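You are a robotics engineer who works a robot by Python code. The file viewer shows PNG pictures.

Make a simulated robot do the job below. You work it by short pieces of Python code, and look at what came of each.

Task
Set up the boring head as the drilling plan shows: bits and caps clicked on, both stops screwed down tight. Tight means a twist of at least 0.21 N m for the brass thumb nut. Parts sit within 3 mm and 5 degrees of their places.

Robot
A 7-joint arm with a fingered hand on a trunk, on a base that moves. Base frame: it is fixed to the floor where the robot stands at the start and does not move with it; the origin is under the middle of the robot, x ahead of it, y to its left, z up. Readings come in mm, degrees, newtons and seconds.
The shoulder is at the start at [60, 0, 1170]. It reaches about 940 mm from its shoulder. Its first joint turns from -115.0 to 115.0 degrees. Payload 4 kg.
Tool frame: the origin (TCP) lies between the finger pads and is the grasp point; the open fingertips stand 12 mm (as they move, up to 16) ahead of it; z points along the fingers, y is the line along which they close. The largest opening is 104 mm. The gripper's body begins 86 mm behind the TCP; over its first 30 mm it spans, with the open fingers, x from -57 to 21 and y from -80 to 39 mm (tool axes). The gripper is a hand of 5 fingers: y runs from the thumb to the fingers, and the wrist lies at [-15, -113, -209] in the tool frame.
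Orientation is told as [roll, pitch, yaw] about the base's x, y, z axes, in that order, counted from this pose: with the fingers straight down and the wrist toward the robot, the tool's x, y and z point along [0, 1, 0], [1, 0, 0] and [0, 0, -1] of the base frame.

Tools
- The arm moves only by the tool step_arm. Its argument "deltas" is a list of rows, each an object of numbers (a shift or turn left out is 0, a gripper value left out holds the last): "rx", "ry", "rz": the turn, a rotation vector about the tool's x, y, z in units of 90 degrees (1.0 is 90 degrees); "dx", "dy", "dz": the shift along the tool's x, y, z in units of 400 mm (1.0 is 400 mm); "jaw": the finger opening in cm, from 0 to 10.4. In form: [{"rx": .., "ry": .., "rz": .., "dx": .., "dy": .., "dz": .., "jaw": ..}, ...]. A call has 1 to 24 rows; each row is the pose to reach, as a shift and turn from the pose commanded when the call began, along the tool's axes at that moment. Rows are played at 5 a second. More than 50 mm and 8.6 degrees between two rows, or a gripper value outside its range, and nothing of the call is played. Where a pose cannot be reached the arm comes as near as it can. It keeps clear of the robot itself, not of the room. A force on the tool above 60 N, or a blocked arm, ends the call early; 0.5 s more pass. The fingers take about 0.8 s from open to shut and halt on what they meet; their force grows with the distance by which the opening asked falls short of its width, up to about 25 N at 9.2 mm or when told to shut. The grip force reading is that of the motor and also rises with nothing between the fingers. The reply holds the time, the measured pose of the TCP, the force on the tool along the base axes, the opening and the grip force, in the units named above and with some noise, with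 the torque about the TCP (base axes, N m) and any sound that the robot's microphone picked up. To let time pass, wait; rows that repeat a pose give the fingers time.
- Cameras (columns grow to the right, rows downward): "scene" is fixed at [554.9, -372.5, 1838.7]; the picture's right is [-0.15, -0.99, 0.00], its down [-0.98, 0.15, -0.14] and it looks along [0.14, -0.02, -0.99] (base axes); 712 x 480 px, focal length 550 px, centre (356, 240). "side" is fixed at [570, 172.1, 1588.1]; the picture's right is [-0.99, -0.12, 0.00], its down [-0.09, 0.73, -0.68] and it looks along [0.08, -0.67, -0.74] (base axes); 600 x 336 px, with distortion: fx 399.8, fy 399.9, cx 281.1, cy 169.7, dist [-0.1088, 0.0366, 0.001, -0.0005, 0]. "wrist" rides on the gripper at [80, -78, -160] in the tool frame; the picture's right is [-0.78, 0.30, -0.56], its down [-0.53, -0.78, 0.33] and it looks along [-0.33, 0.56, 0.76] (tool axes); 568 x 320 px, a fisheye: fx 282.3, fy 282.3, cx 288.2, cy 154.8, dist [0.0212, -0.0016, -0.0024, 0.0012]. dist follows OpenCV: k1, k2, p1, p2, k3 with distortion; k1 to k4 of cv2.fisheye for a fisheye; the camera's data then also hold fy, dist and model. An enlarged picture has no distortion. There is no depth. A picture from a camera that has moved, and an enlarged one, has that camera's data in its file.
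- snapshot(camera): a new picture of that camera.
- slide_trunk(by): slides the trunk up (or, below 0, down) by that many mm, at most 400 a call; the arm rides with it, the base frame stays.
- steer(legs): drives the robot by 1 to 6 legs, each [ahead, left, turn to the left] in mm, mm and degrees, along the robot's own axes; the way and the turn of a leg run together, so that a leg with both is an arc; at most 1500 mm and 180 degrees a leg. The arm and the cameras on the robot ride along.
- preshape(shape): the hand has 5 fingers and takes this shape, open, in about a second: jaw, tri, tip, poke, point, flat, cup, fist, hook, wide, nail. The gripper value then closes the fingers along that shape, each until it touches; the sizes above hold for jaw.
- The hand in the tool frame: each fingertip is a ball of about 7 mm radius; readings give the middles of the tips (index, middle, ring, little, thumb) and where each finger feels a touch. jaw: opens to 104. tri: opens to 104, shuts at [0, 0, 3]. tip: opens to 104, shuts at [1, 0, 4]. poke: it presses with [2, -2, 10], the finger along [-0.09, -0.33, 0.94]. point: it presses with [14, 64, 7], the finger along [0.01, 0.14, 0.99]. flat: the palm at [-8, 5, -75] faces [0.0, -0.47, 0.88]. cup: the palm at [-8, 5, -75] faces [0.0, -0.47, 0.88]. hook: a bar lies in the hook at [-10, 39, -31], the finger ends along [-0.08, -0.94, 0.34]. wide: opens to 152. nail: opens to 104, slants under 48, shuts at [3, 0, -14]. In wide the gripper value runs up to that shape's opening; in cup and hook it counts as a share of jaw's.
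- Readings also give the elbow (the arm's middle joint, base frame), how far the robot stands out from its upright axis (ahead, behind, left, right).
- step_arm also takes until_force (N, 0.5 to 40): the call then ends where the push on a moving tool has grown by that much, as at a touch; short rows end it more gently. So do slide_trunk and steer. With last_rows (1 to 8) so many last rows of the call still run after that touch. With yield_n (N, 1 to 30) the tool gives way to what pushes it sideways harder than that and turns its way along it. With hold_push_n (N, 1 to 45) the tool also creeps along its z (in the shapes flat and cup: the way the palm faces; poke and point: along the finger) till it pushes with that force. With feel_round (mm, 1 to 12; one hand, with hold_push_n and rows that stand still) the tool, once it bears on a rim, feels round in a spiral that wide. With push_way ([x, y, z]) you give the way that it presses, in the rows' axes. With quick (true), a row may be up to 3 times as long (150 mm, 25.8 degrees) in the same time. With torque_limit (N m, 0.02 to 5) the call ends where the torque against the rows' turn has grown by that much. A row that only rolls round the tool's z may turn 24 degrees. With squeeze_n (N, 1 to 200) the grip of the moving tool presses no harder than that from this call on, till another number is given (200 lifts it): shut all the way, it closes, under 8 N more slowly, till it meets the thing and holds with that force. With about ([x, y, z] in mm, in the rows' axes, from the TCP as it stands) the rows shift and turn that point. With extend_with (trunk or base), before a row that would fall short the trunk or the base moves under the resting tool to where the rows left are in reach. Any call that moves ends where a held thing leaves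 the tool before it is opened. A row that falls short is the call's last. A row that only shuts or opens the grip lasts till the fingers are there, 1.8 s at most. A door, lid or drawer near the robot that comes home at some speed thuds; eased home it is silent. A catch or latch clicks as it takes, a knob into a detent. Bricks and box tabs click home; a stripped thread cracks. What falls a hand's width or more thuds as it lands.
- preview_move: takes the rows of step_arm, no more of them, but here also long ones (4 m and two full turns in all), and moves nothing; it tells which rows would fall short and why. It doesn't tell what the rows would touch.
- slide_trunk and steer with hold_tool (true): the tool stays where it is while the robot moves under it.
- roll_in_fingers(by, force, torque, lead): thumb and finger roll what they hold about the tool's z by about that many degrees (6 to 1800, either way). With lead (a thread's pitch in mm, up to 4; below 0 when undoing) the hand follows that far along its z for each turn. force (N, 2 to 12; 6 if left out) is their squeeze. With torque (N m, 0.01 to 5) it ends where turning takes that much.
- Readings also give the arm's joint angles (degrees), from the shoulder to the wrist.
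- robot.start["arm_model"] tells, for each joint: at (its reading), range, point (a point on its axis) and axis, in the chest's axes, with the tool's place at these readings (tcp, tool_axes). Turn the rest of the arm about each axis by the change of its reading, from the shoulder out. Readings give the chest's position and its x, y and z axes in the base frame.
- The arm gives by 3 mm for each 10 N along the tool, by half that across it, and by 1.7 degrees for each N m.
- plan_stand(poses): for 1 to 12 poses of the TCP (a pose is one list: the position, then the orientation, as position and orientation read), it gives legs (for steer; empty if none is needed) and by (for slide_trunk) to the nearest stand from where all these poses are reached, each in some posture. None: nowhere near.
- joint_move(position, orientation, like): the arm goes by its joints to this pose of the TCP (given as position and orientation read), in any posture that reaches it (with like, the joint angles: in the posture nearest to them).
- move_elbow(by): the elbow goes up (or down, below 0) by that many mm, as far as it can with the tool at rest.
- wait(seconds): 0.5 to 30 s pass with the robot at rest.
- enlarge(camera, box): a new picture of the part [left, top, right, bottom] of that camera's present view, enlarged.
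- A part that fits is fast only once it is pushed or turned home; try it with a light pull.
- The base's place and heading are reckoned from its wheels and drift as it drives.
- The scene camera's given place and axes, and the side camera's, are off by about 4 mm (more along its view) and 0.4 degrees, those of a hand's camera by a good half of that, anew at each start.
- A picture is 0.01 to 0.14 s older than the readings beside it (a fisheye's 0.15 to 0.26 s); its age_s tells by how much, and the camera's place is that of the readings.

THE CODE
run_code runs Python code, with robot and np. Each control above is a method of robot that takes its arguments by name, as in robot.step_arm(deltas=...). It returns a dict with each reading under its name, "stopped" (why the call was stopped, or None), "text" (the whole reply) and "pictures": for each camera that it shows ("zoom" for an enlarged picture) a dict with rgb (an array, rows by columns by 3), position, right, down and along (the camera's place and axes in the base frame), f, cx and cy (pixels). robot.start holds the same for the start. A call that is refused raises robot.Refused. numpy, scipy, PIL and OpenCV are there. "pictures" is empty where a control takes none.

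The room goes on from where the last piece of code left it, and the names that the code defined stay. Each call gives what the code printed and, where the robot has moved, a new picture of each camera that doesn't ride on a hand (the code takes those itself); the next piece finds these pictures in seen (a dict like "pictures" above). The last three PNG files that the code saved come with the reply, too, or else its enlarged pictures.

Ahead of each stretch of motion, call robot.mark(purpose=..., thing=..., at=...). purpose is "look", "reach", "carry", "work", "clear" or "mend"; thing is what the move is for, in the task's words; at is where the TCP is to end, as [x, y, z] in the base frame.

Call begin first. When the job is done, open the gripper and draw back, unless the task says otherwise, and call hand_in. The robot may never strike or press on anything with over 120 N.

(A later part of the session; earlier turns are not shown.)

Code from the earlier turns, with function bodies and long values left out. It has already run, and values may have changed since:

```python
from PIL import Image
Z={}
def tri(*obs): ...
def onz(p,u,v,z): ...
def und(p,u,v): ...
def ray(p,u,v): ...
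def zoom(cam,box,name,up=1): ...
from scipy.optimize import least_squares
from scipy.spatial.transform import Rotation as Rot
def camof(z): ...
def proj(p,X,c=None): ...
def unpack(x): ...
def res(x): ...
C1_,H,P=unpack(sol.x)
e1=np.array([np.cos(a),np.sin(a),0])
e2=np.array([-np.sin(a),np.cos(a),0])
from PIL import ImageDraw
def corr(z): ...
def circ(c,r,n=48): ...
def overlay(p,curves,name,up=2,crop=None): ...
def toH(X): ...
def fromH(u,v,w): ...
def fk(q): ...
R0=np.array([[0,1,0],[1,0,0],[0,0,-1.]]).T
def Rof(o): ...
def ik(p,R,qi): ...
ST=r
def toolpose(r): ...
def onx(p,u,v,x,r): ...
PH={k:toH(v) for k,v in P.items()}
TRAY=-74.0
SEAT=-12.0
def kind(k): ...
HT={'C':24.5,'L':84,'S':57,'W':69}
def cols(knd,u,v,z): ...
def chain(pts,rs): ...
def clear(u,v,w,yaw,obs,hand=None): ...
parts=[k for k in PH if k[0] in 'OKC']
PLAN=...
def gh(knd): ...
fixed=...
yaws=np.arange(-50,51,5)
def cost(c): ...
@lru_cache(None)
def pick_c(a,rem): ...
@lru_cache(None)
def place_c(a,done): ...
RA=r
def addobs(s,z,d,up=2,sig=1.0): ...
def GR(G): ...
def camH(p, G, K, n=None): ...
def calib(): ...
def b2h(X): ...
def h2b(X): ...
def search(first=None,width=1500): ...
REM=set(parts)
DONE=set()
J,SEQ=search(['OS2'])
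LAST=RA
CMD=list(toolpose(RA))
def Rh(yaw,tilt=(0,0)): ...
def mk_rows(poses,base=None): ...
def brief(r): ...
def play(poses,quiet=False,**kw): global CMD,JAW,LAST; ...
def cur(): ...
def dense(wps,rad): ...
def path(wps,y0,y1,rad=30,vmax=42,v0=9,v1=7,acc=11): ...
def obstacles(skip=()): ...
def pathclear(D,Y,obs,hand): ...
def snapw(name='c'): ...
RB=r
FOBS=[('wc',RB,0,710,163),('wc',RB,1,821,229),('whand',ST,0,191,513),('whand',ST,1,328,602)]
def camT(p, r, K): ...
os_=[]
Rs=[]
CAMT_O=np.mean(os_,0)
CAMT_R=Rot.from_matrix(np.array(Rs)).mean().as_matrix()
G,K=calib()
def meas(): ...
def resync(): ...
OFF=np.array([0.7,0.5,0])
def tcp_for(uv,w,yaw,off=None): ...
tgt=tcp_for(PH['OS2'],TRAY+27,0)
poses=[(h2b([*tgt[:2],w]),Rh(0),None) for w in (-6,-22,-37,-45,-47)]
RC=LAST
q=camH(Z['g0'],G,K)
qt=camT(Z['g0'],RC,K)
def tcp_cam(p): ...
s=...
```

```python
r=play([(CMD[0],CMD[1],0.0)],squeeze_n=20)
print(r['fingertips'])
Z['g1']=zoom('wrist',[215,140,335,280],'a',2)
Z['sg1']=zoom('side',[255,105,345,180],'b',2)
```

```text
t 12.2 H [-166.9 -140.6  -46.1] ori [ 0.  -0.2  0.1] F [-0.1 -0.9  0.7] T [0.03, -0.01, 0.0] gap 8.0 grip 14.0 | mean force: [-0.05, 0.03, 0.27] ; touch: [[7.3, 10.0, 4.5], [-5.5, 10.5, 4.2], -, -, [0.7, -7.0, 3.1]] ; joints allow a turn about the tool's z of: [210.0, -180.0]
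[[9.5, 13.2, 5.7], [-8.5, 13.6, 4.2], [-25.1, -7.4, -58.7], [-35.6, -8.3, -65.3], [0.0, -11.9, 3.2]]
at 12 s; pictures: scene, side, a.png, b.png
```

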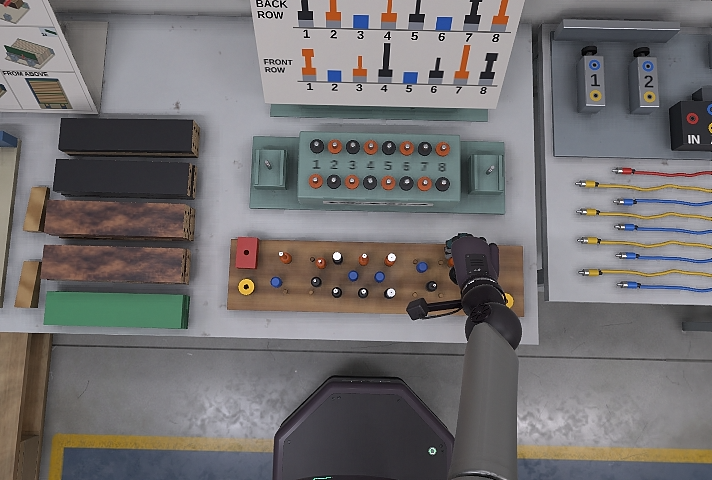

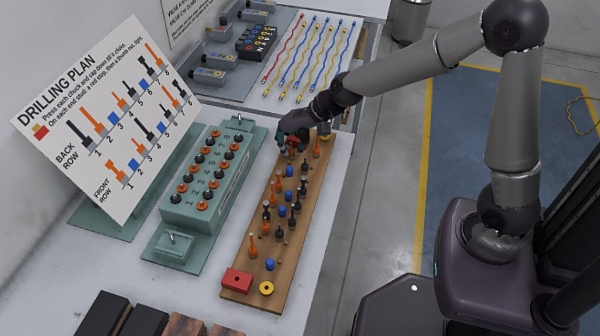

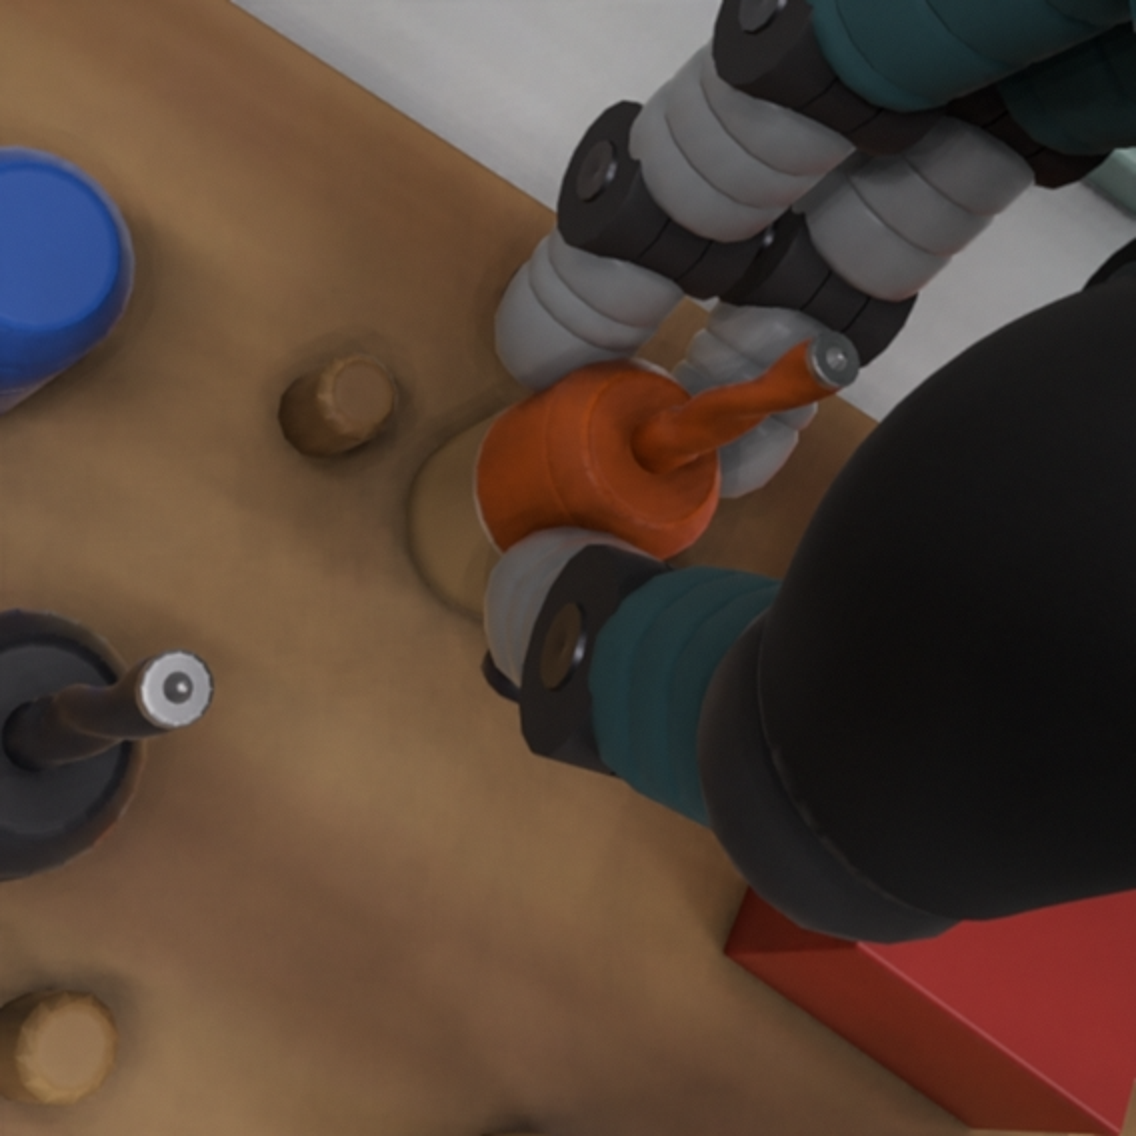

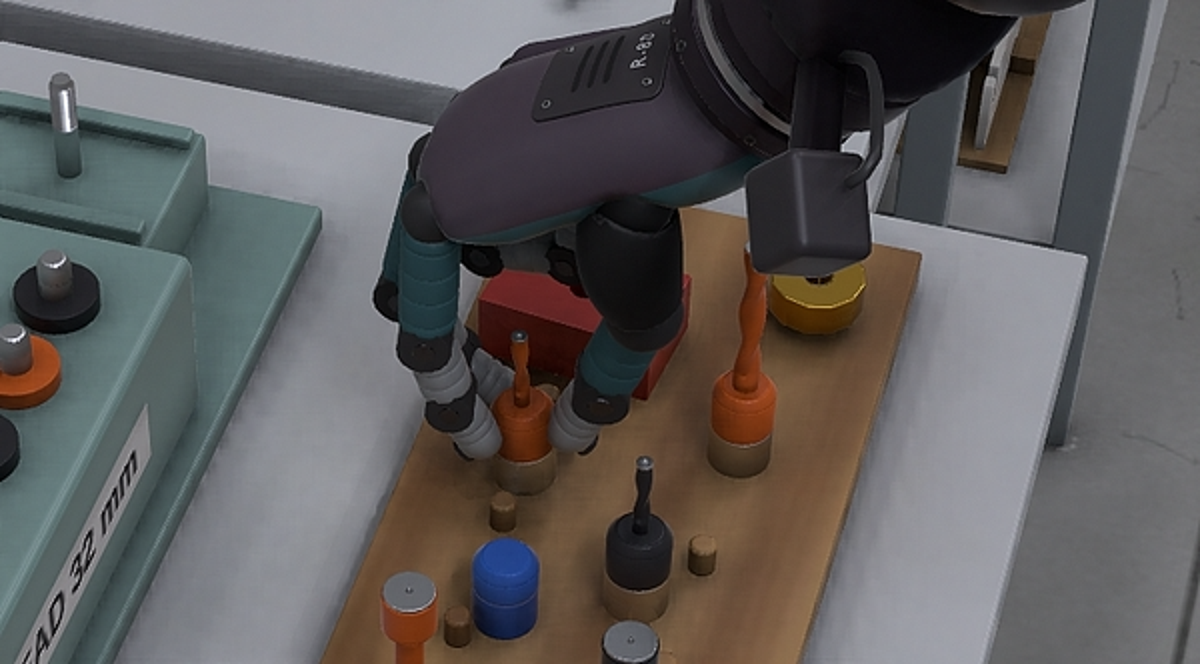

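```python
RD=LAST
def fixedH(z):
    p=corr(z);Rg=np.array([e1,e2,[0,0,1.]]).T;q=dict(p);q['position']=Rg.T@(p['position']-H[:3])
    for k in('right','down','along'): q[k]=Rg.T@p[k]
    return q
def onxH(q,u,v,x,t,R):
    o,d=ray(q,u,v);o=R.T@(o-t);d=R.T@d;return o+d*(x-o[0])/d[0]
q=fixedH('sg1');t=np.array([-167.8,-140.8,-46.6]);R=Rof([0,0,0])
for n,u,v,x in [('iMCP',428,215,12),('iPIP',424,342,10.5),('iDIP',449,405,9.5),('itip',480,440,9.5),('mPIP',398,292,-8),('tbase',632,225,3),('tMCP',640,322,2),('tIP',601,398,1),('ttip',573,433,0),('rDIP',562,258,-26),('rPIP',483,253,-27),('tipbit',519,337,1)]:
    print(n,onxH(q,u/2,v/2,x,t,R))
qw=camH(Z['g1'],G,K);qw['position']=qw['position']+[1.0,-1.3,0]
print('bit tip',tri((q,519/2-.25,337/2-.25),(qw,834/2-.25,358/2-.25)),PH['OS2'])
```

```text
iMCP [ 12.    29.03 -76.82]
iPIP [ 10.5   30.64 -26.55]
iDIP [ 9.5  23.31 -2.26]
itip [ 9.5  13.73  9.45]
mPIP [ -8.    44.18 -25.97]
tbase [  3.   -26.7  -79.95]
tMCP [  2.   -30.4  -43.54]
tIP [  1.   -20.07  -9.56]
ttip [  0.   -11.97   8.16]
rDIP [-26.    -0.15 -35.39]
rPIP [-27.    23.96 -30.09]
tipbit [  1.     4.98 -26.98]
bit tip (array([-162.74, -138.92,  -18.17]), [0.4, 0.4]) [-168.52 -138.82  -16.96]
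at 12 s; pictures: none, as the robot has not moved
```

```python
OFF=np.array([0.9,2.3,0])
HAND=np.array(chain([(12,30,-82),(10.5,35,-32),(9.5,30,-8),(9.5,22.3,3.5)],[11,10,8.5,7.2])+chain([(-8,35,-84),(-8,49,-32),(-8.5,36,-8),(-8.3,22.3,4)],[11,10,8.5,7.2])
 +chain([(-28,32,-85),(-27,27,-37),(-26,1,-37),(-25,-7,-56)],[11,10,9,7.5])+chain([(-46,24,-85),(-43,21,-47),(-39,0,-45),(-37,-8,-62)],[11,10,9,7.5])
 +chain([(3,-30,-86),(2,-33,-65),(2,-35,-46),(0,-29,-13),(0,-23.6,3)],[14,16,12,10,7.6]))
HANDO=HAND.copy();HANDO[:,:3]-=OFF
PKc={a:{b:np.array([clear(*PH[a][:2],TRAY+gh(kind(a)),y,cols(kind(b),*PH[b][:2],TRAY),HANDO).min() for y in yaws]) for b in parts if b!=a} for a in parts}
PKf={a:np.array([clear(*PH[a][:2],TRAY+gh(kind(a)),y,fixed,HANDO).min()+4 for y in yaws]) for a in parts}
PLc={a:{b:np.array([clear(*PH[a][:2],SEAT+gh(PLAN[a]),y,cols(PLAN[b],*PH[b][:2],SEAT),HANDO).min() for y in yaws]) for b in PLAN if b!=a} for a in PLAN}
pick_c.cache_clear();place_c.cache_clear()
import random,math,time
def evalseq(seq):
    rem=frozenset(REM);done=frozenset(DONE);J=0;pv=None
    for a,s in seq:
        J+=pick_c(a,rem)[0]+place_c(s,done)[0]+0.006*abs(PH[a][1]-PH[s][1])+(0 if pv is None else 0.006*abs(PH[a][1]-pv))
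        rem=rem-{a};done=done|{s};pv=PH[s][1]
    return J
def anneal(seq,fix=1,T=12):
    best=(evalseq(seq),list(seq));t0=time.time()
    while time.time()-t0<T:
        c=list(best[1]);J=best[0]
        for it in range(6000):
            tmp=8*(1-it/6000)**2+0.05;n=list(c);m=random.random()
            if m<0.6:
                i,j=random.randrange(fix,len(n)),random.randrange(fix,len(n));n.insert(j,n.pop(i))
            else:
                i=random.randrange(len(n));js=[j for j in range(len(n)) if j!=i and kind(n[j][0])==kind(n[i][0])]
                if not js: continue
                j=random.choice(js)
                if m<0.8 or min(i,j)<fix: n[i],n[j]=(n[i][0],n[j][1]),(n[j][0],n[i][1])
                else: n[i],n[j]=(n[j][0],n[i][1]),(n[i][0],n[j][1])
            Jn=evalseq(n)
            if Jn<J or random.random()<math.exp((J-Jn)/tmp): c,J=n,Jn
            if J<best[0]: best=(J,list(c))
    return best
def showseq(seq):
    rem=frozenset(REM);done=frozenset(DONE);out=[]
    for a,s in seq:
        out.append((a,pick_c(a,rem)[1:],s,place_c(s,done)[1:]));print(out[-1]);rem=rem-{a};done=done|{s}
    return out
J,sq=anneal([(s[0],s[2]) for s in SEQ],T=20);print(J);SEQ=showseq(sq)
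```

```text
66.47574382478432
('OS2', (0, 15.4), 'B4', (0, 50.0))
('C4', (-25, 10.8), 'F5', (0, 23.5))
('KS2', (0, 15.6), 'F6', (0, 14.1))
('OW', (25, 10.5), 'F1', (0, 50.0))
('OL2', (10, 6.3), 'F7', (0, 14.1))
('KW2', (-40, 9.5), 'F8', (0, 14.1))
('C3', (5, 11.4), 'B6', (0, 13.3))
('KL2', (-40, 10.3), 'B1', (-10, 9.3))
('KW1', (-20, 10.2), 'B7', (-5, 10.0))
('OL3', (5, 11.2), 'B8', (-10, 9.3))
('C2', (5, 10.6), 'B3', (40, 6.5))
('OL1', (10, 9.9), 'B2', (0, 13.6))
('C1', (0, 12.5), 'F2', (-10, 11.9))
('OS1', (50, 9.9), 'F3', (0, 14.1))
('KL1', (0, 12.2), 'F4', (-5, 10.0))
('KS1', (0, 13.3), 'B5', (10, 8.4))
at 12 s; pictures: none, as the robot has not moved
```

```python
def heldmodel(knd):
    g=gh(knd);s=[[OFF[0],OFF[1],z,9.5] for z in np.linspace(g-5,g-20,4)]
    return np.array(s)
def plan_travel(p0,y0,p1,y1,hand,obs,need=10,hmin=None,lift=12,**kw):
    # lowest travel height that keeps clear; vertical first and last stretches
    c0=min(clear(*p0,y0,obs,hand).min(),need);c1=min(clear(*p1,y1,obs,hand).min(),need)
    best=None
    for ha in np.arange(p0[2]+lift,150,8):
        for hb in np.arange(p1[2]+lift,150,8):
            L=ha-p0[2]+hb-p1[2]+np.hypot(np.hypot(*(p1-p0)[:2]),ha-hb)
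            if best is not None and L>=best[0]: continue
            rows,D,Y=path([p0,[*p0[:2],ha],[*p1[:2],hb],p1],y0,y1,rad=[min(25,(ha-p0[2])*.6),min(25,(hb-p1[2])*.6)],**kw)
            Ds,Ys=D[::4],Y[::4];c=np.array([clear(*d,y,obs,hand).min() for d,y in zip(Ds,Ys)])
            da=np.hypot(*(Ds-p0)[:,:2].T);db=np.hypot(*(Ds-p1)[:,:2].T)
            req=np.minimum(np.minimum(c0-1+0.6*da,c1-1+0.6*db),need+3)
            if (c>=req).all(): best=(L,rows,ha,hb,c.min())
    return best
REM.discard('OS2')
HOV=7
def carry(part,slot,yaw,off=None):
    knd=kind(part);p0,y0=cur();p1=tcp_for(PH[slot],gh(knd)+HOV,yaw,off)
    obs=obstacles(skip=[slot]);obs=[o for o in obs if np.hypot(o[0]-p0[0],o[1]-p0[1])>8]
    b=plan_travel(p0,y0,p1,yaw,np.r_[HAND,heldmodel(knd)],obs,v0=6)
    L,rows,ha,hb,c=b;print('heights',ha,hb,'clear',round(c,1),'rows',len(rows))
    return [(h2b(q[:3]),Rh(q[3]),None) for q in rows],p1
CMD[0]=h2b([-168,-140.7,-46.6])
poses,p1=carry('OS2','B4',0,off=np.array([0.9,1.5,0]))
print([b2h(p[0]).round() for p in poses])
print(robot.preview_move(deltas=mk_rows(poses))['text'])
robot.mark(purpose='carry',thing='short orange bit to back spindle 4',at=[float(x) for x in h2b([*p1[:2],SEAT+27])])
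r=play(poses);print(p1,r['joint angles'])
Z['v1']=zoom('wrist',[180,110,360,310],'a',2)
print(*tcp_cam(Z['v1']))
Z['sv1']=zoom('side',[165,125,255,200],'b',2)
```

```text
heights 13.399999999999942 62.0 clear 8.8 rows 11
[array([-168., -141.,  -35.]), array([-168., -141.,  -13.]), array([-158., -132.,   14.]), array([-127., -109.,   23.]), array([-96., -84.,  31.]), array([-65., -60.,  39.]), array([-34., -35.,  46.]), array([ -3., -11.,  54.]), array([21.,  8., 59.]), array([31., 15., 45.]), array([31., 15., 34.])]
every row is in reach
fingertips at the last pose, as now bent (base frame): [[861.0, -429.0, 937.0], [857.0, -448.0, 938.0], [835.0, -460.0, 1001.0], [832.0, -470.0, 1007.0], [834.0, -435.0, 939.0]]
t 15.0 H [30.9 15.3 33.1] ori [ 0.  -0.1  0.1] F [-0.2 -0.  -0.1] T [-0.02, 0.04, 0.01] gap 8.7 grip 14.2 | touch: [[6.6, 9.6, 3.7], [-5.9, 10.1, 4.4], -, -, [0.2, -7.4, 3.5]] ; joints allow a turn about the tool's z of: [90.0, -80.0]
[30.52 15.1  34.  ] [-3.2, 39.6, -5.4, 66.7, 6.0, 36.6, -3.9]
[31.39 13.01 33.02] [ 0.03 -0.19  0.17]
at 15 s; pictures: scene, side, a.png, b.png
```

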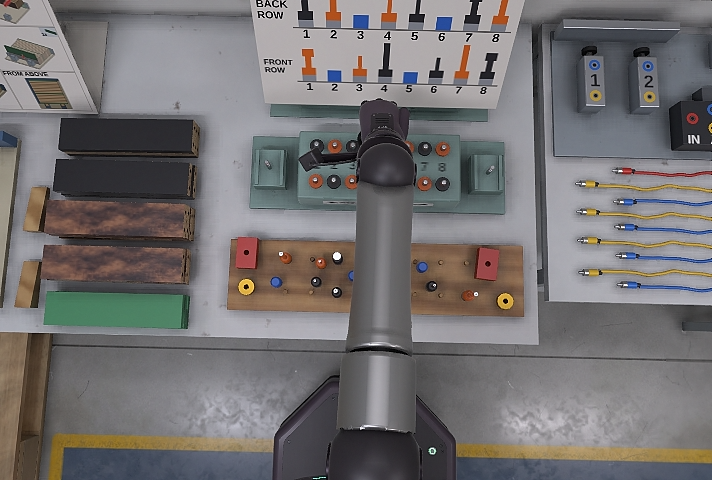

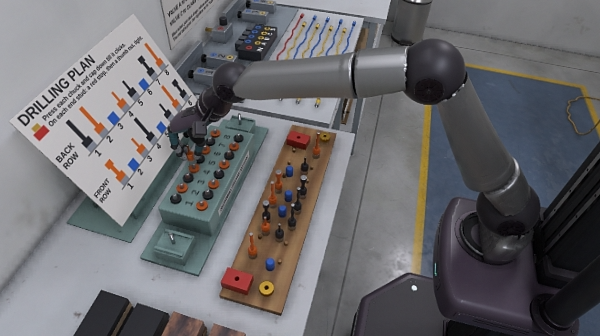

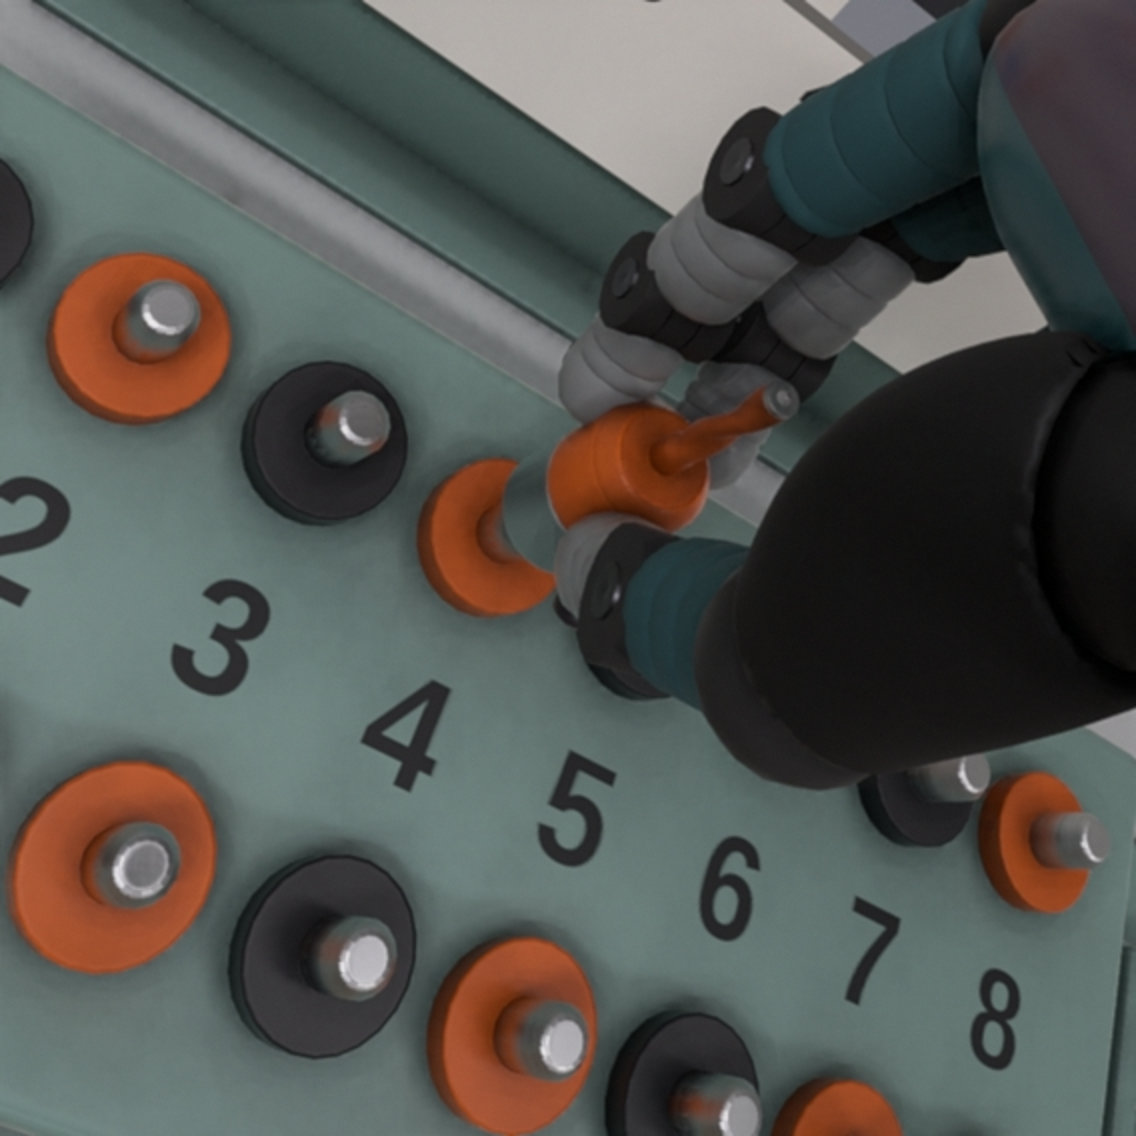

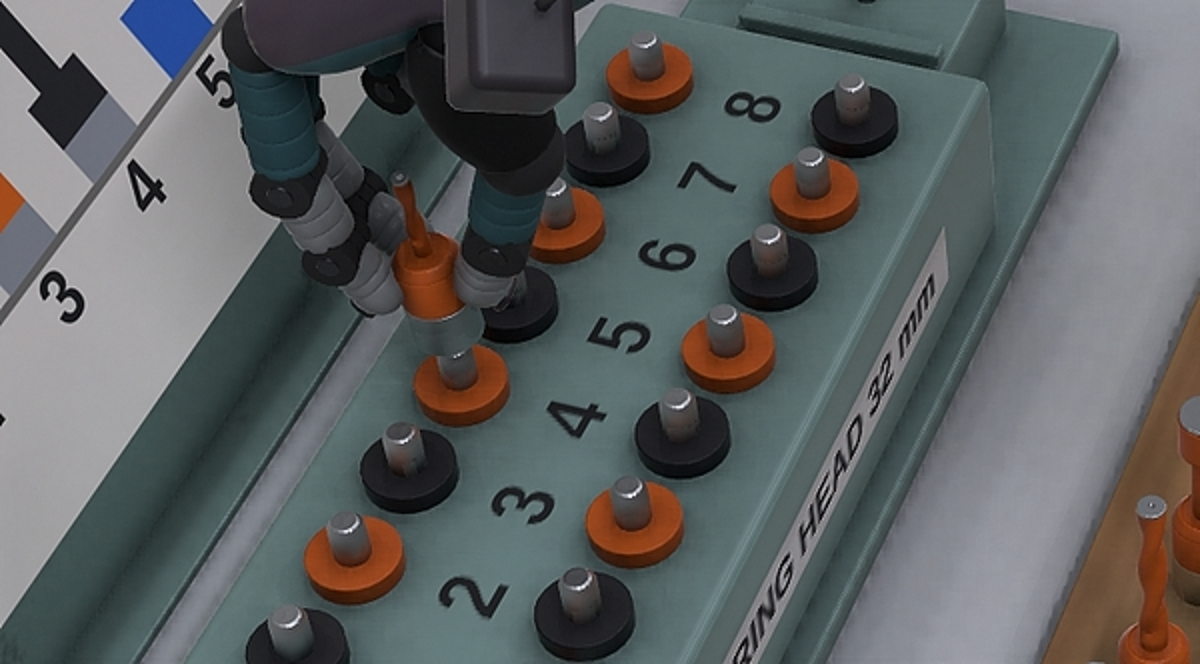

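```python
from scipy.ndimage import map_coordinates,gaussian_filter
def frame(ax):
    ax=ax/np.linalg.norm(ax);a=np.cross([0,1,0],ax);a/=np.linalg.norm(a);return a,np.cross(ax,a),ax
def cylpts(base,ax,L):  # L rows: r,theta,h
    a,b,c=frame(ax);return base+L[:,0:1]*(np.cos(L[:,1:2])*a+np.sin(L[:,1:2])*b)+L[:,2:3]*c
def facing(cam,base,ax,r):
    a,b,c=frame(ax);d=cam['position']-base;return np.arctan2(d@b,d@a),np.arccos(min(1,r/max(np.hypot(d@a,d@b),1e-6)))
def arc(r,t0,t1,h,n): t=np.linspace(t0,t1,n);return np.stack([0*t+r,t,0*t+h],1),np.tile([0,0.02,0],(n,1))
def side(r,t,h0,h1,n): h=np.linspace(h0,h1,n);return np.stack([0*h+r,0*h+t,h],1),np.tile([0,0,0.2],(n,1))
def cat(*x): return np.concatenate([a for a,b in x]),np.concatenate([b for a,b in x])
def prep(p):
    if 'sm' not in p: p['sm']=gaussian_filter(p['rgb'].astype(float),(0.8,0.8,0))
    return p['sm']
def samp(img,uv): return np.stack([map_coordinates(img[...,c],[uv[...,1],uv[...,0]],order=1,mode='nearest') for c in range(3)],-1)
def find_edges(cam,X,X2,Xin,W,test=None):
    img=prep(cam);uv=proj(cam,X);t=proj(cam,X2)-uv;t/=np.linalg.norm(t,axis=1)[:,None]+1e-9;n=np.stack([t[:,1],-t[:,0]],1)
    n*=np.sign(((uv-proj(cam,Xin))*n).sum(1)+1e-9)[:,None]
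    s=np.arange(-W-2,W+2.01,0.5);pts=uv[:,None]+s[None,:,None]*n[:,None]
    c=(samp(img,pts)+samp(img,pts+t[:,None])+samp(img,pts-t[:,None]))/3
    g=np.linalg.norm(c[:,6:-2]-c[:,2:-6],axis=2);ss=s[4:-4]
    sc=g*np.exp(-0.5*(ss/(W*0.9))**2)
    if test is not None: sc=sc*test(c[:,:-8],c[:,8:])
    i=sc.argmax(1);k=np.arange(len(i));ii=np.clip(i,1,len(ss)-2);a,b,d=g[k,ii-1],g[k,ii],g[k,ii+1]
    ok=(sc[k,i]>3)&(b>=a)&(b>=d)&(uv>3).all(1)&(uv[:,0]<img.shape[1]-4)&(uv[:,1]<img.shape[0]-4)
    e=ss[ii]+0.5*np.clip(0.5*(a-d)/(a-2*b+d-1e-9),-1,1)
    return uv+e[:,None]*n,n,ok,np.clip(b/15,0.3,1)
def isgreen(c): return (c[...,1]>c[...,0]*1.08)&(c[...,1]>45)&(c[...,0]>c[...,1]*0.62)
def isorange(c): return (c[...,0]>1.5*c[...,1])
def isblack(c): return (c.max(-1)<70)&(c[...,1]<c[...,0]*1.12+2)
def isblue(c): return c[...,2]>1.5*c[...,0]+10
def movecam(q,x,pivot):
    Rd=Rot.from_rotvec(np.radians(x[3:6])).as_matrix();o=dict(q);o['position']=pivot+Rd@(q['position']-pivot)+x[:3]
    for k in('right','down','along'): o[k]=Rd@q[k]
    return o
UP=np.array([0,0,1.])
CR,CT,CB=12.5,-12.0,-18.0
def fit_head(q,pivot,rot_sd=0.15,Ws=(14,7,3,2)):
    prep(q);x=np.zeros(6)
    for W in Ws:
        c=movecam(q,x,pivot);E=[]
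        for s in PLAN:
            b=np.r_[PH[s][:2],0];tf,hw=facing(c,b,UP,CR);hw=max(hw,0.01)
            L,dL=cat(arc(CR,tf-hw,tf+hw,CB,int(2+14*hw)),arc(CR,tf+hw,tf+2*np.pi-hw,CT,int(2+14*(np.pi-hw))))
            X=cylpts(b,UP,L);ins=isorange if (int(s[1])+(s[0]=='F'))%2==0 else isblack
            e,n,ok,w=find_edges(c,X,cylpts(b,UP,L+dL),cylpts(b,UP,L*[0,1,1]),W,lambda i,o: ins(i)&isgreen(o))
            E.append((X[ok],e[ok],n[ok]))
        X,e,n=[np.concatenate(a) for a in zip(*E)]
        f=lambda x: np.r_[((proj(movecam(q,x,pivot),X)-e)*n).sum(1)/0.7,x[:3]/3,x[3:]/rot_sd]
        s=least_squares(f,x,loss='cauchy',f_scale=1.5 if W<8 else 4);x=s.x
    rr=s.fun[:-6]*0.7
    return movecam(q,x,pivot),x,(len(X),round(float(np.median(abs(rr))),2),round(float(np.median(rr)),2)),e
qv,x,info,e=fit_head(camH(Z['v1'],G,K),meas());print('wrist',x,info)
qs,xs,info,es=fit_head(fixedH('sv1'),meas(),rot_sd=0.03);print('side',xs,info)
PR=9.5
def partmodel(cam,base,ax,knd):
    tf,hw=facing(cam,base,ax,PR)
    if knd=='C': return cat(arc(PR,tf-hw,tf+hw,0.3,24),side(PR,tf-hw,1,20,10),side(PR,tf+hw,1,20,10),arc(PR,tf-hw,tf+hw,13,24))
    m=[arc(PR,tf-hw,tf+hw,0.3,24),side(PR,tf-hw,1,27,12),side(PR,tf+hw,1,27,12),arc(PR,tf-hw,tf+hw,14,24),arc({'L':4,'S':2.5,'W':7.5}[knd[1]],0,6.1,HT[knd[1]]-0.3,20)]
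    return cat(*m)
def axof(t): return np.array([np.tan(np.radians(t[0])),np.tan(np.radians(t[1])),1.])
def fit_part(cams,x0,knd,sd=(2,2,0.6,4,4),Ws=(8,5,3,2)):
    x=np.array(x0,float)
    for W in Ws:
        E=[]
        for c in cams:
            L,dL=partmodel(c,x[:3],axof(x[3:]),knd);P_=lambda L: cylpts(x[:3],axof(x[3:]),L)
            Wc=max(2,round(W*c['f']/np.linalg.norm(c['position']-x[:3])/4.5))
            e,n,ok,w=find_edges(c,P_(L),P_(L+dL),P_(L*[0,1,1]),Wc);E.append((c,L[ok],e[ok],n[ok],w[ok]))
        f=lambda x: np.concatenate([((proj(c,cylpts(x[:3],axof(x[3:]),L))-e)*n).sum(1)*w/0.7 for c,L,e,n,w in E]+[(x-x0)/sd])
        s=least_squares(f,x,loss='cauchy',f_scale=1.0 if W<6 else 2.5);x=s.x
    return x,float(np.mean(abs(s.fun)<1))
def draw(cam,x,knd,name,slot=None,up=3,half=36,extra=()):
    L,_=partmodel(cam,x[:3],axof(x[3:]),knd);uv=proj(cam,cylpts(x[:3],axof(x[3:]),L))
    c=proj(cam,x[:3]+[0,0,18 if knd!='C' else 3]);hp=half*cam['f']/np.linalg.norm(cam['position']-x[:3]);box=[int(c[0]-hp),int(c[1]-hp),int(c[0]+hp),int(c[1]+hp)]
    S=560/(box[2]-box[0]);im=Image.fromarray(cam['rgb']).crop(box).resize((560,560),Image.BICUBIC);d=ImageDraw.Draw(im)
    def dots(uv,col):
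        for a in (uv-box[:2]+0.5)*S: d.ellipse([a[0]-1.2,a[1]-1.2,a[0]+1.2,a[1]+1.2],fill=col)
    dots(uv,(0,255,0))
    if slot: dots(proj(cam,circ([*PH[slot][:2],CT],CR,32)),(255,255,0))
    return im
def pair(ims,name):
    o=Image.new('RGB',(sum(i.width for i in ims),max(i.height for i in ims)));x=0
    for i in ims: o.paste(i,(x,0));x+=i.width
    o.save(name+'.png')
tip=tri((qv,780/2-.25,401/2-.25),(qs,399/2-.25,177/2-.25));print('tip',tip)
x0=np.r_[meas()+[1.5,0.9,-27],3,0]
for cams in ([qv],[qs],[qv,qs]):
    xp,g=fit_part(cams,x0,'OS');print(xp,g)
pair([draw(c,xp,'OS','a','B4') for c in (qv,qs)],'a')
```

```text
wrist [-1.73  2.61  0.97  0.07  0.04 -0.08] (125, 0.24, 0.24)
side [ 0.04 -0.43 -0.92  0.02  0.   -0.05] (356, 0.16, 0.16)
tip (array([34.16, 18.46, 64.04]), [0.2, 0.2])
[31.96 16.02  6.24  3.2   1.63] 0.9375
[32.05 16.14  6.02  3.99 -1.25] 0.9152542372881356
[31.77 16.64  7.1   2.8  -0.22] 0.9120879120879121
at 15 s; pictures: a.png
```

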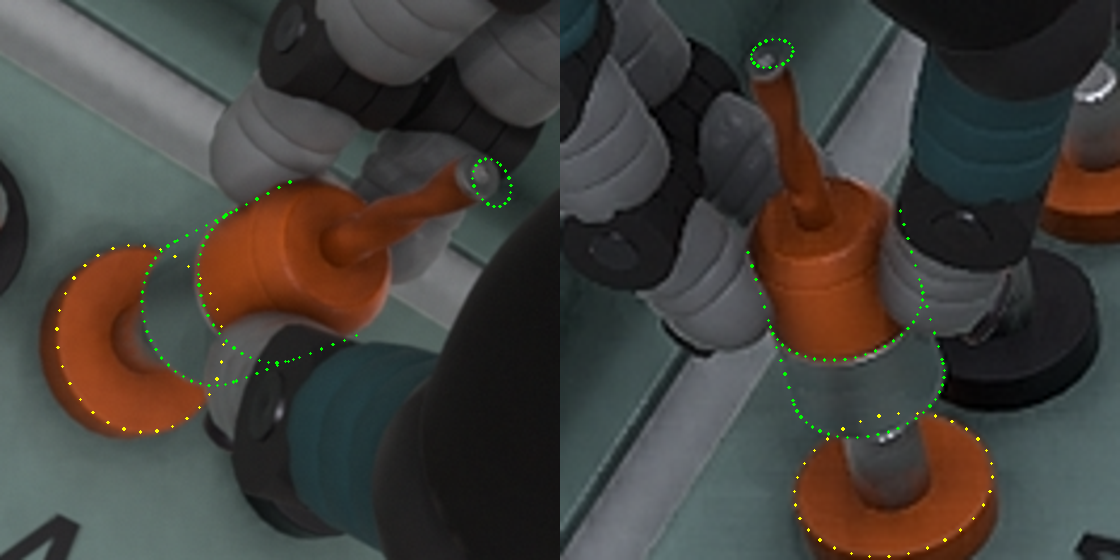

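```python
def aligned(xp,slot,tiltfrac=1.0):
    # pose function: hand pose that puts the part's base at height w over the slot, upright
    ax=axof(xp[3:]);ax/=np.linalg.norm(ax);rv=np.cross(ax,UP)*tiltfrac
    pc=b2h(CMD[0]);Rc=CMD[1].copy();arm=meas()-xp[:3];bias=pc-meas()
    def f(w,s=1.0):
        Rd=Rot.from_rotvec(rv*s).as_matrix();b=np.r_[xp[:2]+(PH[slot][:2]-xp[:2])*s,w]
        return (h2b(b+Rd@arm+bias),GR(G)@Rd@GR(G).T@Rc,None)
    return f
xp=np.array([31.8,16.5,7.0,2.4,1.9])
fa=aligned(xp,'B4')
robot.mark(purpose='work',thing='press short orange bit onto back spindle 4',at=[float(x) for x in fa(SEAT)[0]])
r=play([fa(4,0.7),fa(1.5),fa(-2),fa(-6),fa(-10),fa(-14)],until_force=6)
print(meas()[2]-26.1,r['fingertips'])
Z['v2']=zoom('wrist',[200,130,340,290],'a',1)
Z['sv2']=zoom('side',[170,130,240,190],'b',1)
```

```text
t 16.9 H [29.4 12.9 20. ] ori [ 1.8 -2.8  0.1] F [ 0.8 -0.7 -0.5] T [0.02, -0.02, -0.01] gap 8.9 grip 20.0 | touch: [[6.2, 8.1, 3.8], [-5.9, 10.2, 5.7], -, -, [-0.4, -6.7, 3.6]] ; joints allow a turn about the tool's z of: [100.0, -80.0] ; stopped in row 6: the force on the tool changed by as much as was asked; the commanded pose now lies on the row's line, as far along as the tool got
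-6.125861577604216 [[9.1, 12.6, 4.2], [-10.6, 12.7, 2.6], [-25.3, -4.2, -65.0], [-36.8, -5.4, -69.8], [-1.2, -12.0, 2.9]]
at 17 s; pictures: scene, side, a.png, b.png
```

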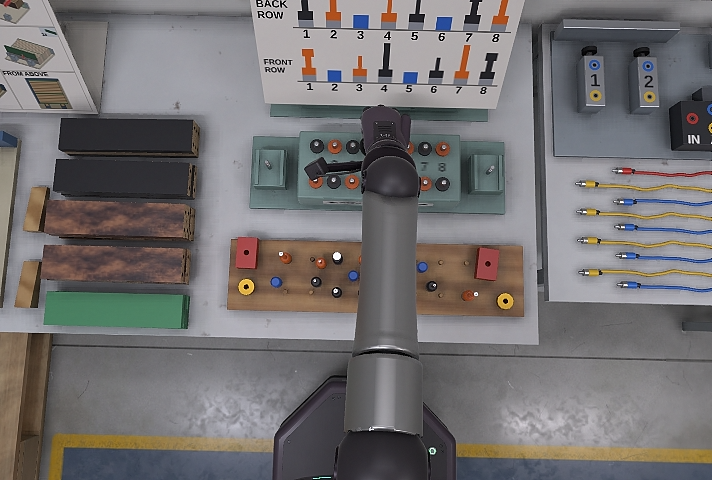

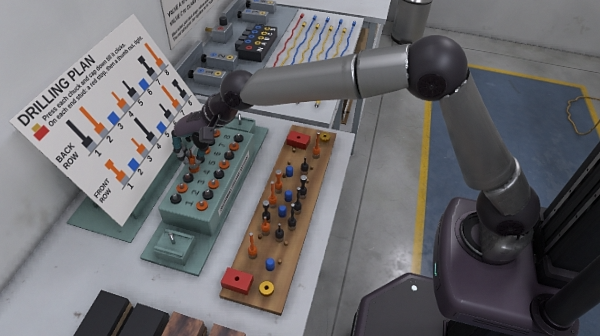

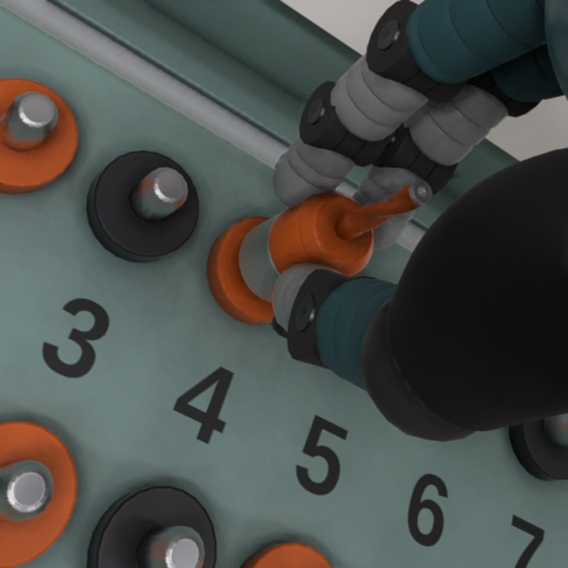

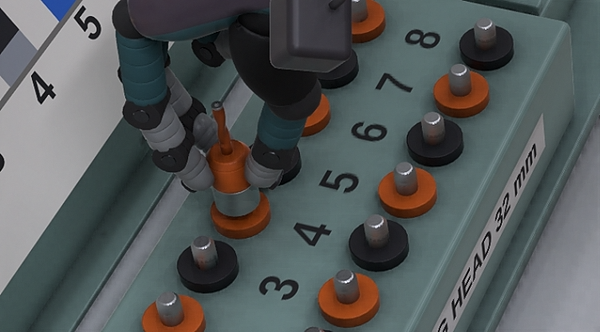

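```python
def rel(dw,jaw=None): return (CMD[0]+GR(G)@np.array([0,0,dw]),CMD[1],jaw)
r=play([rel(-3),rel(-6),rel(-9),rel(-12),rel(-14)],until_force=22)
print(meas()[2]-26.1,r['fingertips'])
Z['v2']=zoom('wrist',[200,130,340,290],'a',1)
Z['sv2']=zoom('side',[170,130,240,190],'b',1)
```

```text
t 18.6 H [30.4 13.5 12.9] ori [ 1.9 -3.  -0. ] F [ 0.7 -0.1 10.9] T [-0.03, -0.01, 0.03] gap 8.9 grip 20.2 | touch: [[6.2, 10.3, 4.4], [-5.2, 9.6, 6.3], -, -, [-0.3, -6.7, 2.9]] ; joints allow a turn about the tool's z of: [100.0, -80.0] ; heard: snap
-13.226352231198746 [[9.1, 12.6, 4.2], [-10.6, 12.7, 2.6], [-25.3, -4.2, -65.0], [-36.8, -5.4, -69.8], [-0.9, -11.0, 2.8]]
at 19 s; pictures: scene, side, a.png, b.png
```

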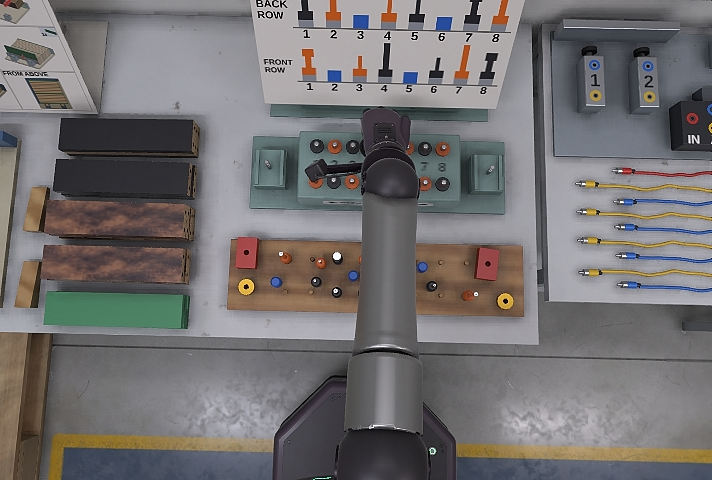

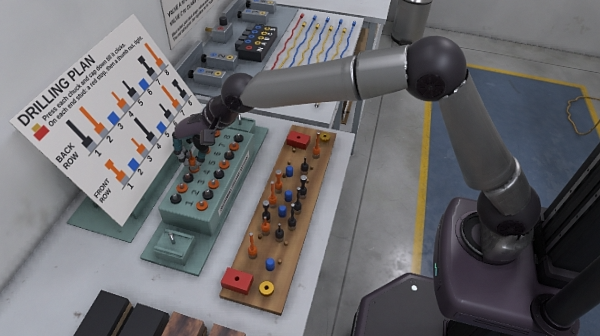

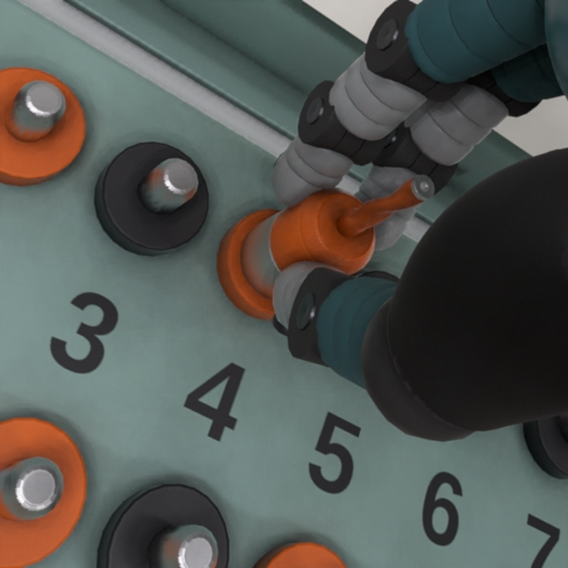

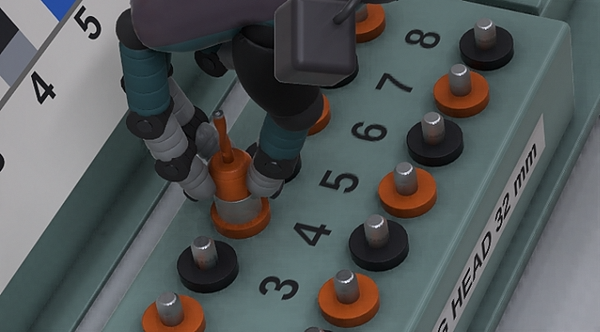

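```python
robot.mark(purpose='work',thing='light pull on the clicked bit',at=[float(x) for x in fa(SEAT)[0]])
r=play([rel(4),rel(7.5)]);print(b2h(CMD[0]))
```

```text
t 19.3 H [30.1 12.8 14.1] ori [ 1.8 -2.6  0.1] F [1.6 0.6 2.2] T [-0.01, -0.04, 0.01] gap 8.4 grip 20.1 | touch: [[6.3, 10.9, 3.9], [-6.9, 9.7, 5.3], -, -, [-0.1, -5.5, 3.5]] ; joints allow a turn about the tool's z of: [100.0, -80.0]
[29.37 12.85 13.47]
at 19 s; pictures: scene, side
```

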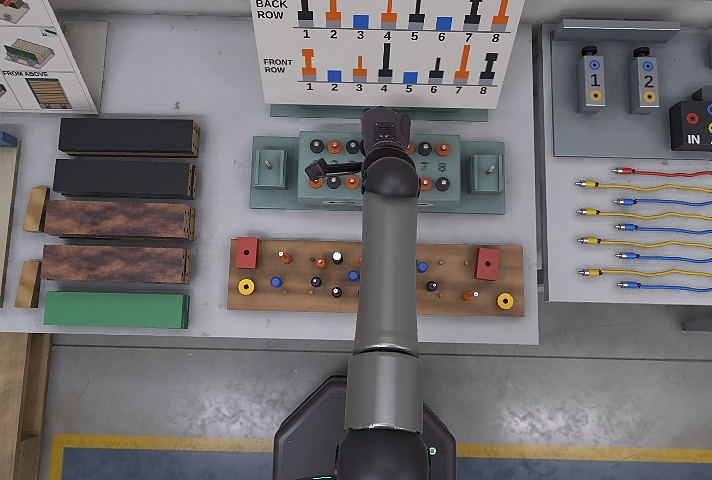

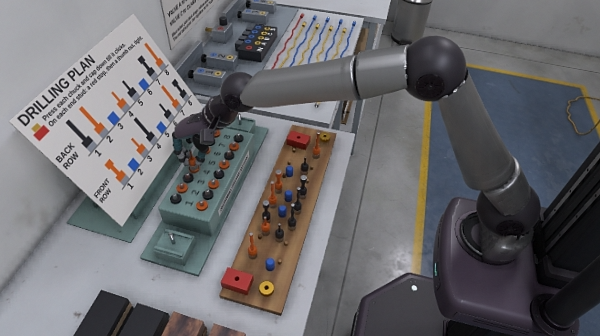

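```python
r=play([rel(3),rel(5)]);print(b2h(CMD[0]))
Z['sv2']=zoom('side',[170,130,240,190],'b',1)
```

```text
t 20.0 H [28.6 12.7 14.5] ori [ 1.7 -2.4 -0. ] F [ 5.4 -0.4 -7.7] T [-0.04, -0.04, -0.01] gap 8.1 grip 20.1 | touch: [[7.4, 10.5, 4.1], [-5.2, 10.6, 7.3], -, -, [-0.8, -6.5, 3.4]] ; joints allow a turn about the tool's z of: [100.0, -80.0]
[29.37 12.85 18.47]
at 20 s; pictures: scene, side, b.png
```

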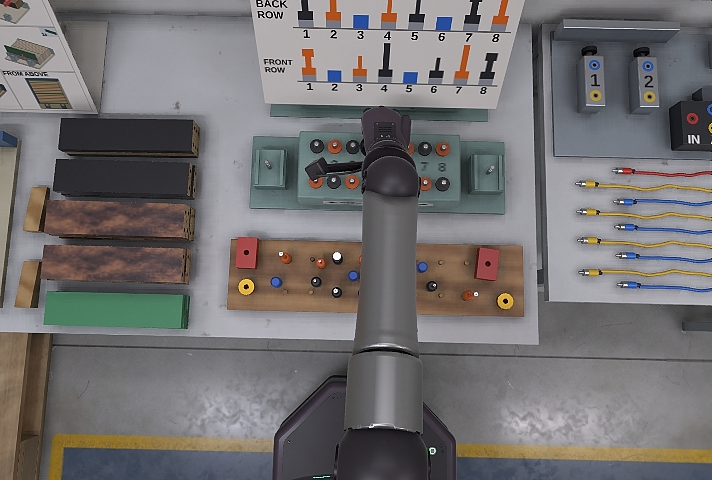

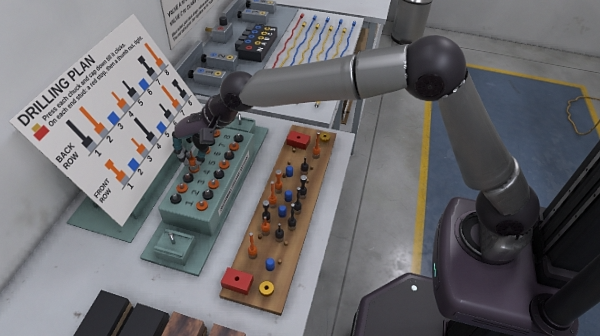

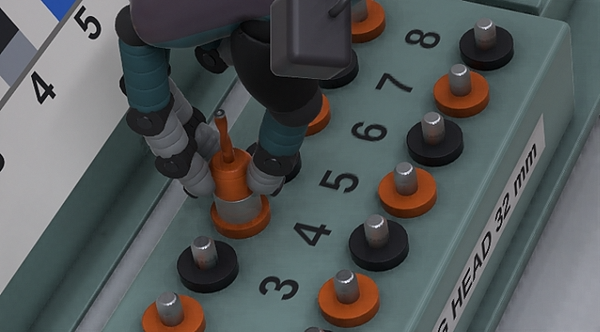

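```python
DONE.add('B4')
# refine the caps with the close wrist views
def wcam(z,r,dx=(0,0,0)):
    q=camH(Z[z],G,K);return q
for k,obs in dict(C4=[(fixedH('t3'),75,171),(fixedH('s3'),253,213),(camH(Z['wc'],G,K),84.3,141.3)],
                  C3=[(fixedH('t2'),384,246),(fixedH('s2'),337,77),(camH(Z['we'],G,K),270.8,356.8)],
                  C2=[(fixedH('t2'),226,240),(fixedH('s2'),310,145),(camH(Z['we'],G,K),63.3,248.8)]).items():
    x,e=tri(*obs);print(k,x,e,PH[k]);PH[k]=np.r_[(x[:2]+PH[k][:2])/2,x[2]]
def tilt_now():
    return Rot.from_matrix(GR(G).T@CMD[1]@R0.T).as_euler('xyz',degrees=True)[:2]
OPEN=3.1
def reach(part,yaw,prev=None,go=True):
    knd=kind(part);p0,y0=cur();p1=tcp_for(PH[part],TRAY+gh(knd),yaw);t0=tilt_now()
    b=plan_travel(p0,y0,p1,yaw,HAND,obstacles(),v0=7,v1=5)
    L,rows,ha,hb,c=b;print('reach',part,'heights',round(ha),round(hb),'clear',round(c,1),'rows',len(rows))
    poses=[(h2b(q[:3]),Rh(q[3],t0*(1-q[4])),None) for q in rows]
    pv=robot.preview_move(deltas=mk_rows(poses))['text']
    if not pv.startswith('every row is in reach'): print(pv);raise SystemExit
    if prev:
        robot.mark(purpose='clear',thing=prev,at=[float(x) for x in CMD[0]])
        play([(CMD[0],CMD[1],OPEN)],quiet=True)
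    robot.mark(purpose='reach',thing=NAME[knd],at=[float(x) for x in h2b(p1)])
    r=play(poses);print('aim',p1,'err',meas()-p1)
    return p1
NAME=dict(C='blue cap',OS='short orange bit',OL='long orange bit',OW='wide orange bit',KS='short black bit',KL='long black bit',KW='wide black bit')
VOFF=np.array([0.,0,0])
def camfromreading(p,r=None):
    r=r or LAST;qt=camT(p,r,K);t,R=toolpose(r);q=dict(p);Rg=GR(G)
    q['position']=b2h(t+R@(qt['position']+VOFF))
    for k in('right','down','along'): q[k]=Rg.T@R@qt[k]
    return q
VOFF=Rof([0,0,0]).T@np.array([-1.2,0.1,0.7])
def lookpick(part,name='a'):
    p=zoom('wrist',[200,130,340,290],None);q=camfromreading(p);knd=kind(part)
    x,g=fit_part([q],np.r_[PH[part][:2],TRAY,0,0],knd,sd=(2,2,0.3,0.3,0.3))
    print('seen offset',x[:3]-np.r_[PH[part][:2],TRAY],round(g,2));im=draw(q,x,knd,None,half=42);im.save(name+'.png');return x
p1=reach('C4',-25,prev='short orange bit')
xs_=lookpick('C4')
```

```text
C4 [-175.7   -82.41  -49.5 ] [0.4, 0.4, 0.8] [-175.99  -82.11  -49.42]
C3 [-195.13   -5.69  -49.26] [0.2, 0.1, 0.3] [-195.27   -5.67  -49.42]
C2 [-194.52   42.08  -49.02] [0.2, 0.0, 0.2] [-194.62   42.03  -49.42]
reach C4 heights 86 -32 clear 3.9 rows 11
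t 25.4 H [-180.3  -79.6  -50.7] ori [  0.    0.3 -25.1] F [0.1 0.  0.3] T [-0.02, 0.02, 0.03] gap 30.8 grip 0.0 | joints allow a turn about the tool's z of: [180.0, -10.0]
aim [-178.31  -82.11  -52.5 ] err [-2.02  2.48  1.8 ]
seen offset [ 0.76 -0.04  0.  ] 1.0
at 25 s; pictures: scene, side, a.png
```

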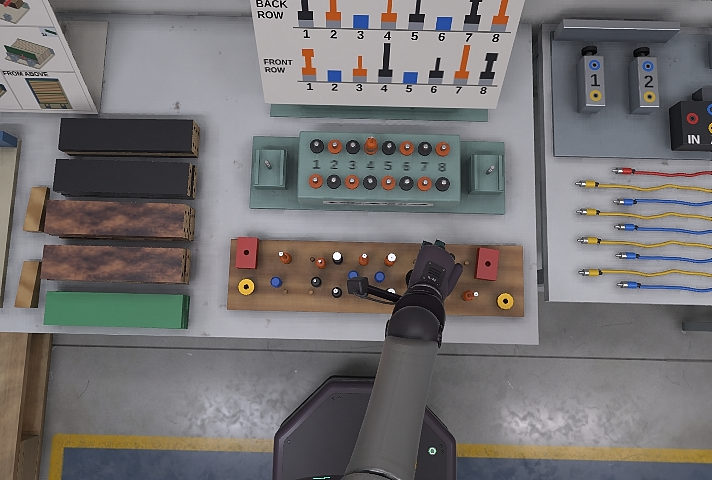

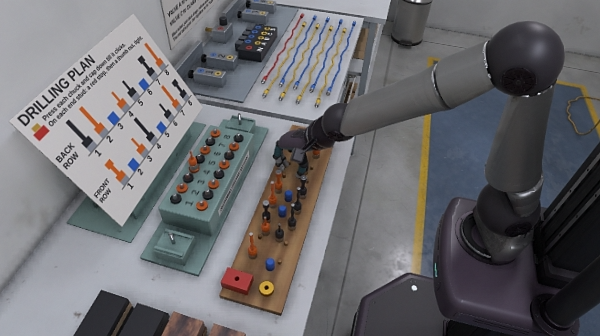

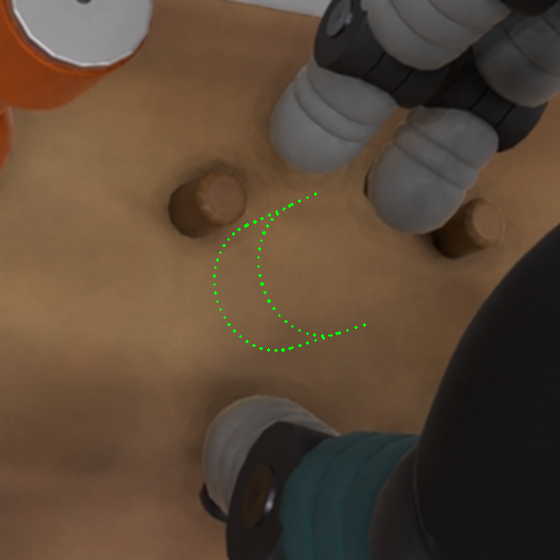

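```python
snapw('c')
Z['x1']=zoom('side',[240,110,360,215],'a',2)
Z['x2']=zoom('scene',[370,215,540,345],'b',1)
print(LAST['text'])
```

```text
time: 25.4
position: [623.0, -493.4, 856.9]
orientation: [0.0, 0.3, -34.9]
force: [0.1, 0.0, 0.3]
torque: [-0.02, 0.02, 0.03]
finger_gap: 30.8
grip_force: 0.0
shape: tri
fingertips: [[8.8, 23.6, 3.8], [-9.2, 22.1, 4.1], [-24.7, -7.8, -54.8], [-36.3, -8.5, -62.1], [-0.7, -23.3, 2.8]]
joint angles: [-17.1, 20.0, -28.3, 116.6, -7.0, 10.4, 24.5]
elbow: [300.7, -318.5, 1309.1]
joints allow a turn about the tool's z of: [180.0, -10.0]
trunk travel left (down, up): [-560.0, 430.0]
robot x, y, heading: [118.7, -327.6, -10.5]
stands out: [579.0, 276.0, 276.0, 276.0]
chest position: [123.4, -323.5, 978.8]
chest axes: [[0.9843, -0.1763, -0.0013], [0.1763, 0.9843, -0.0006], [0.0013, 0.0003, 1.0]]
at 25 s; pictures: c.png, a.png, b.png
```

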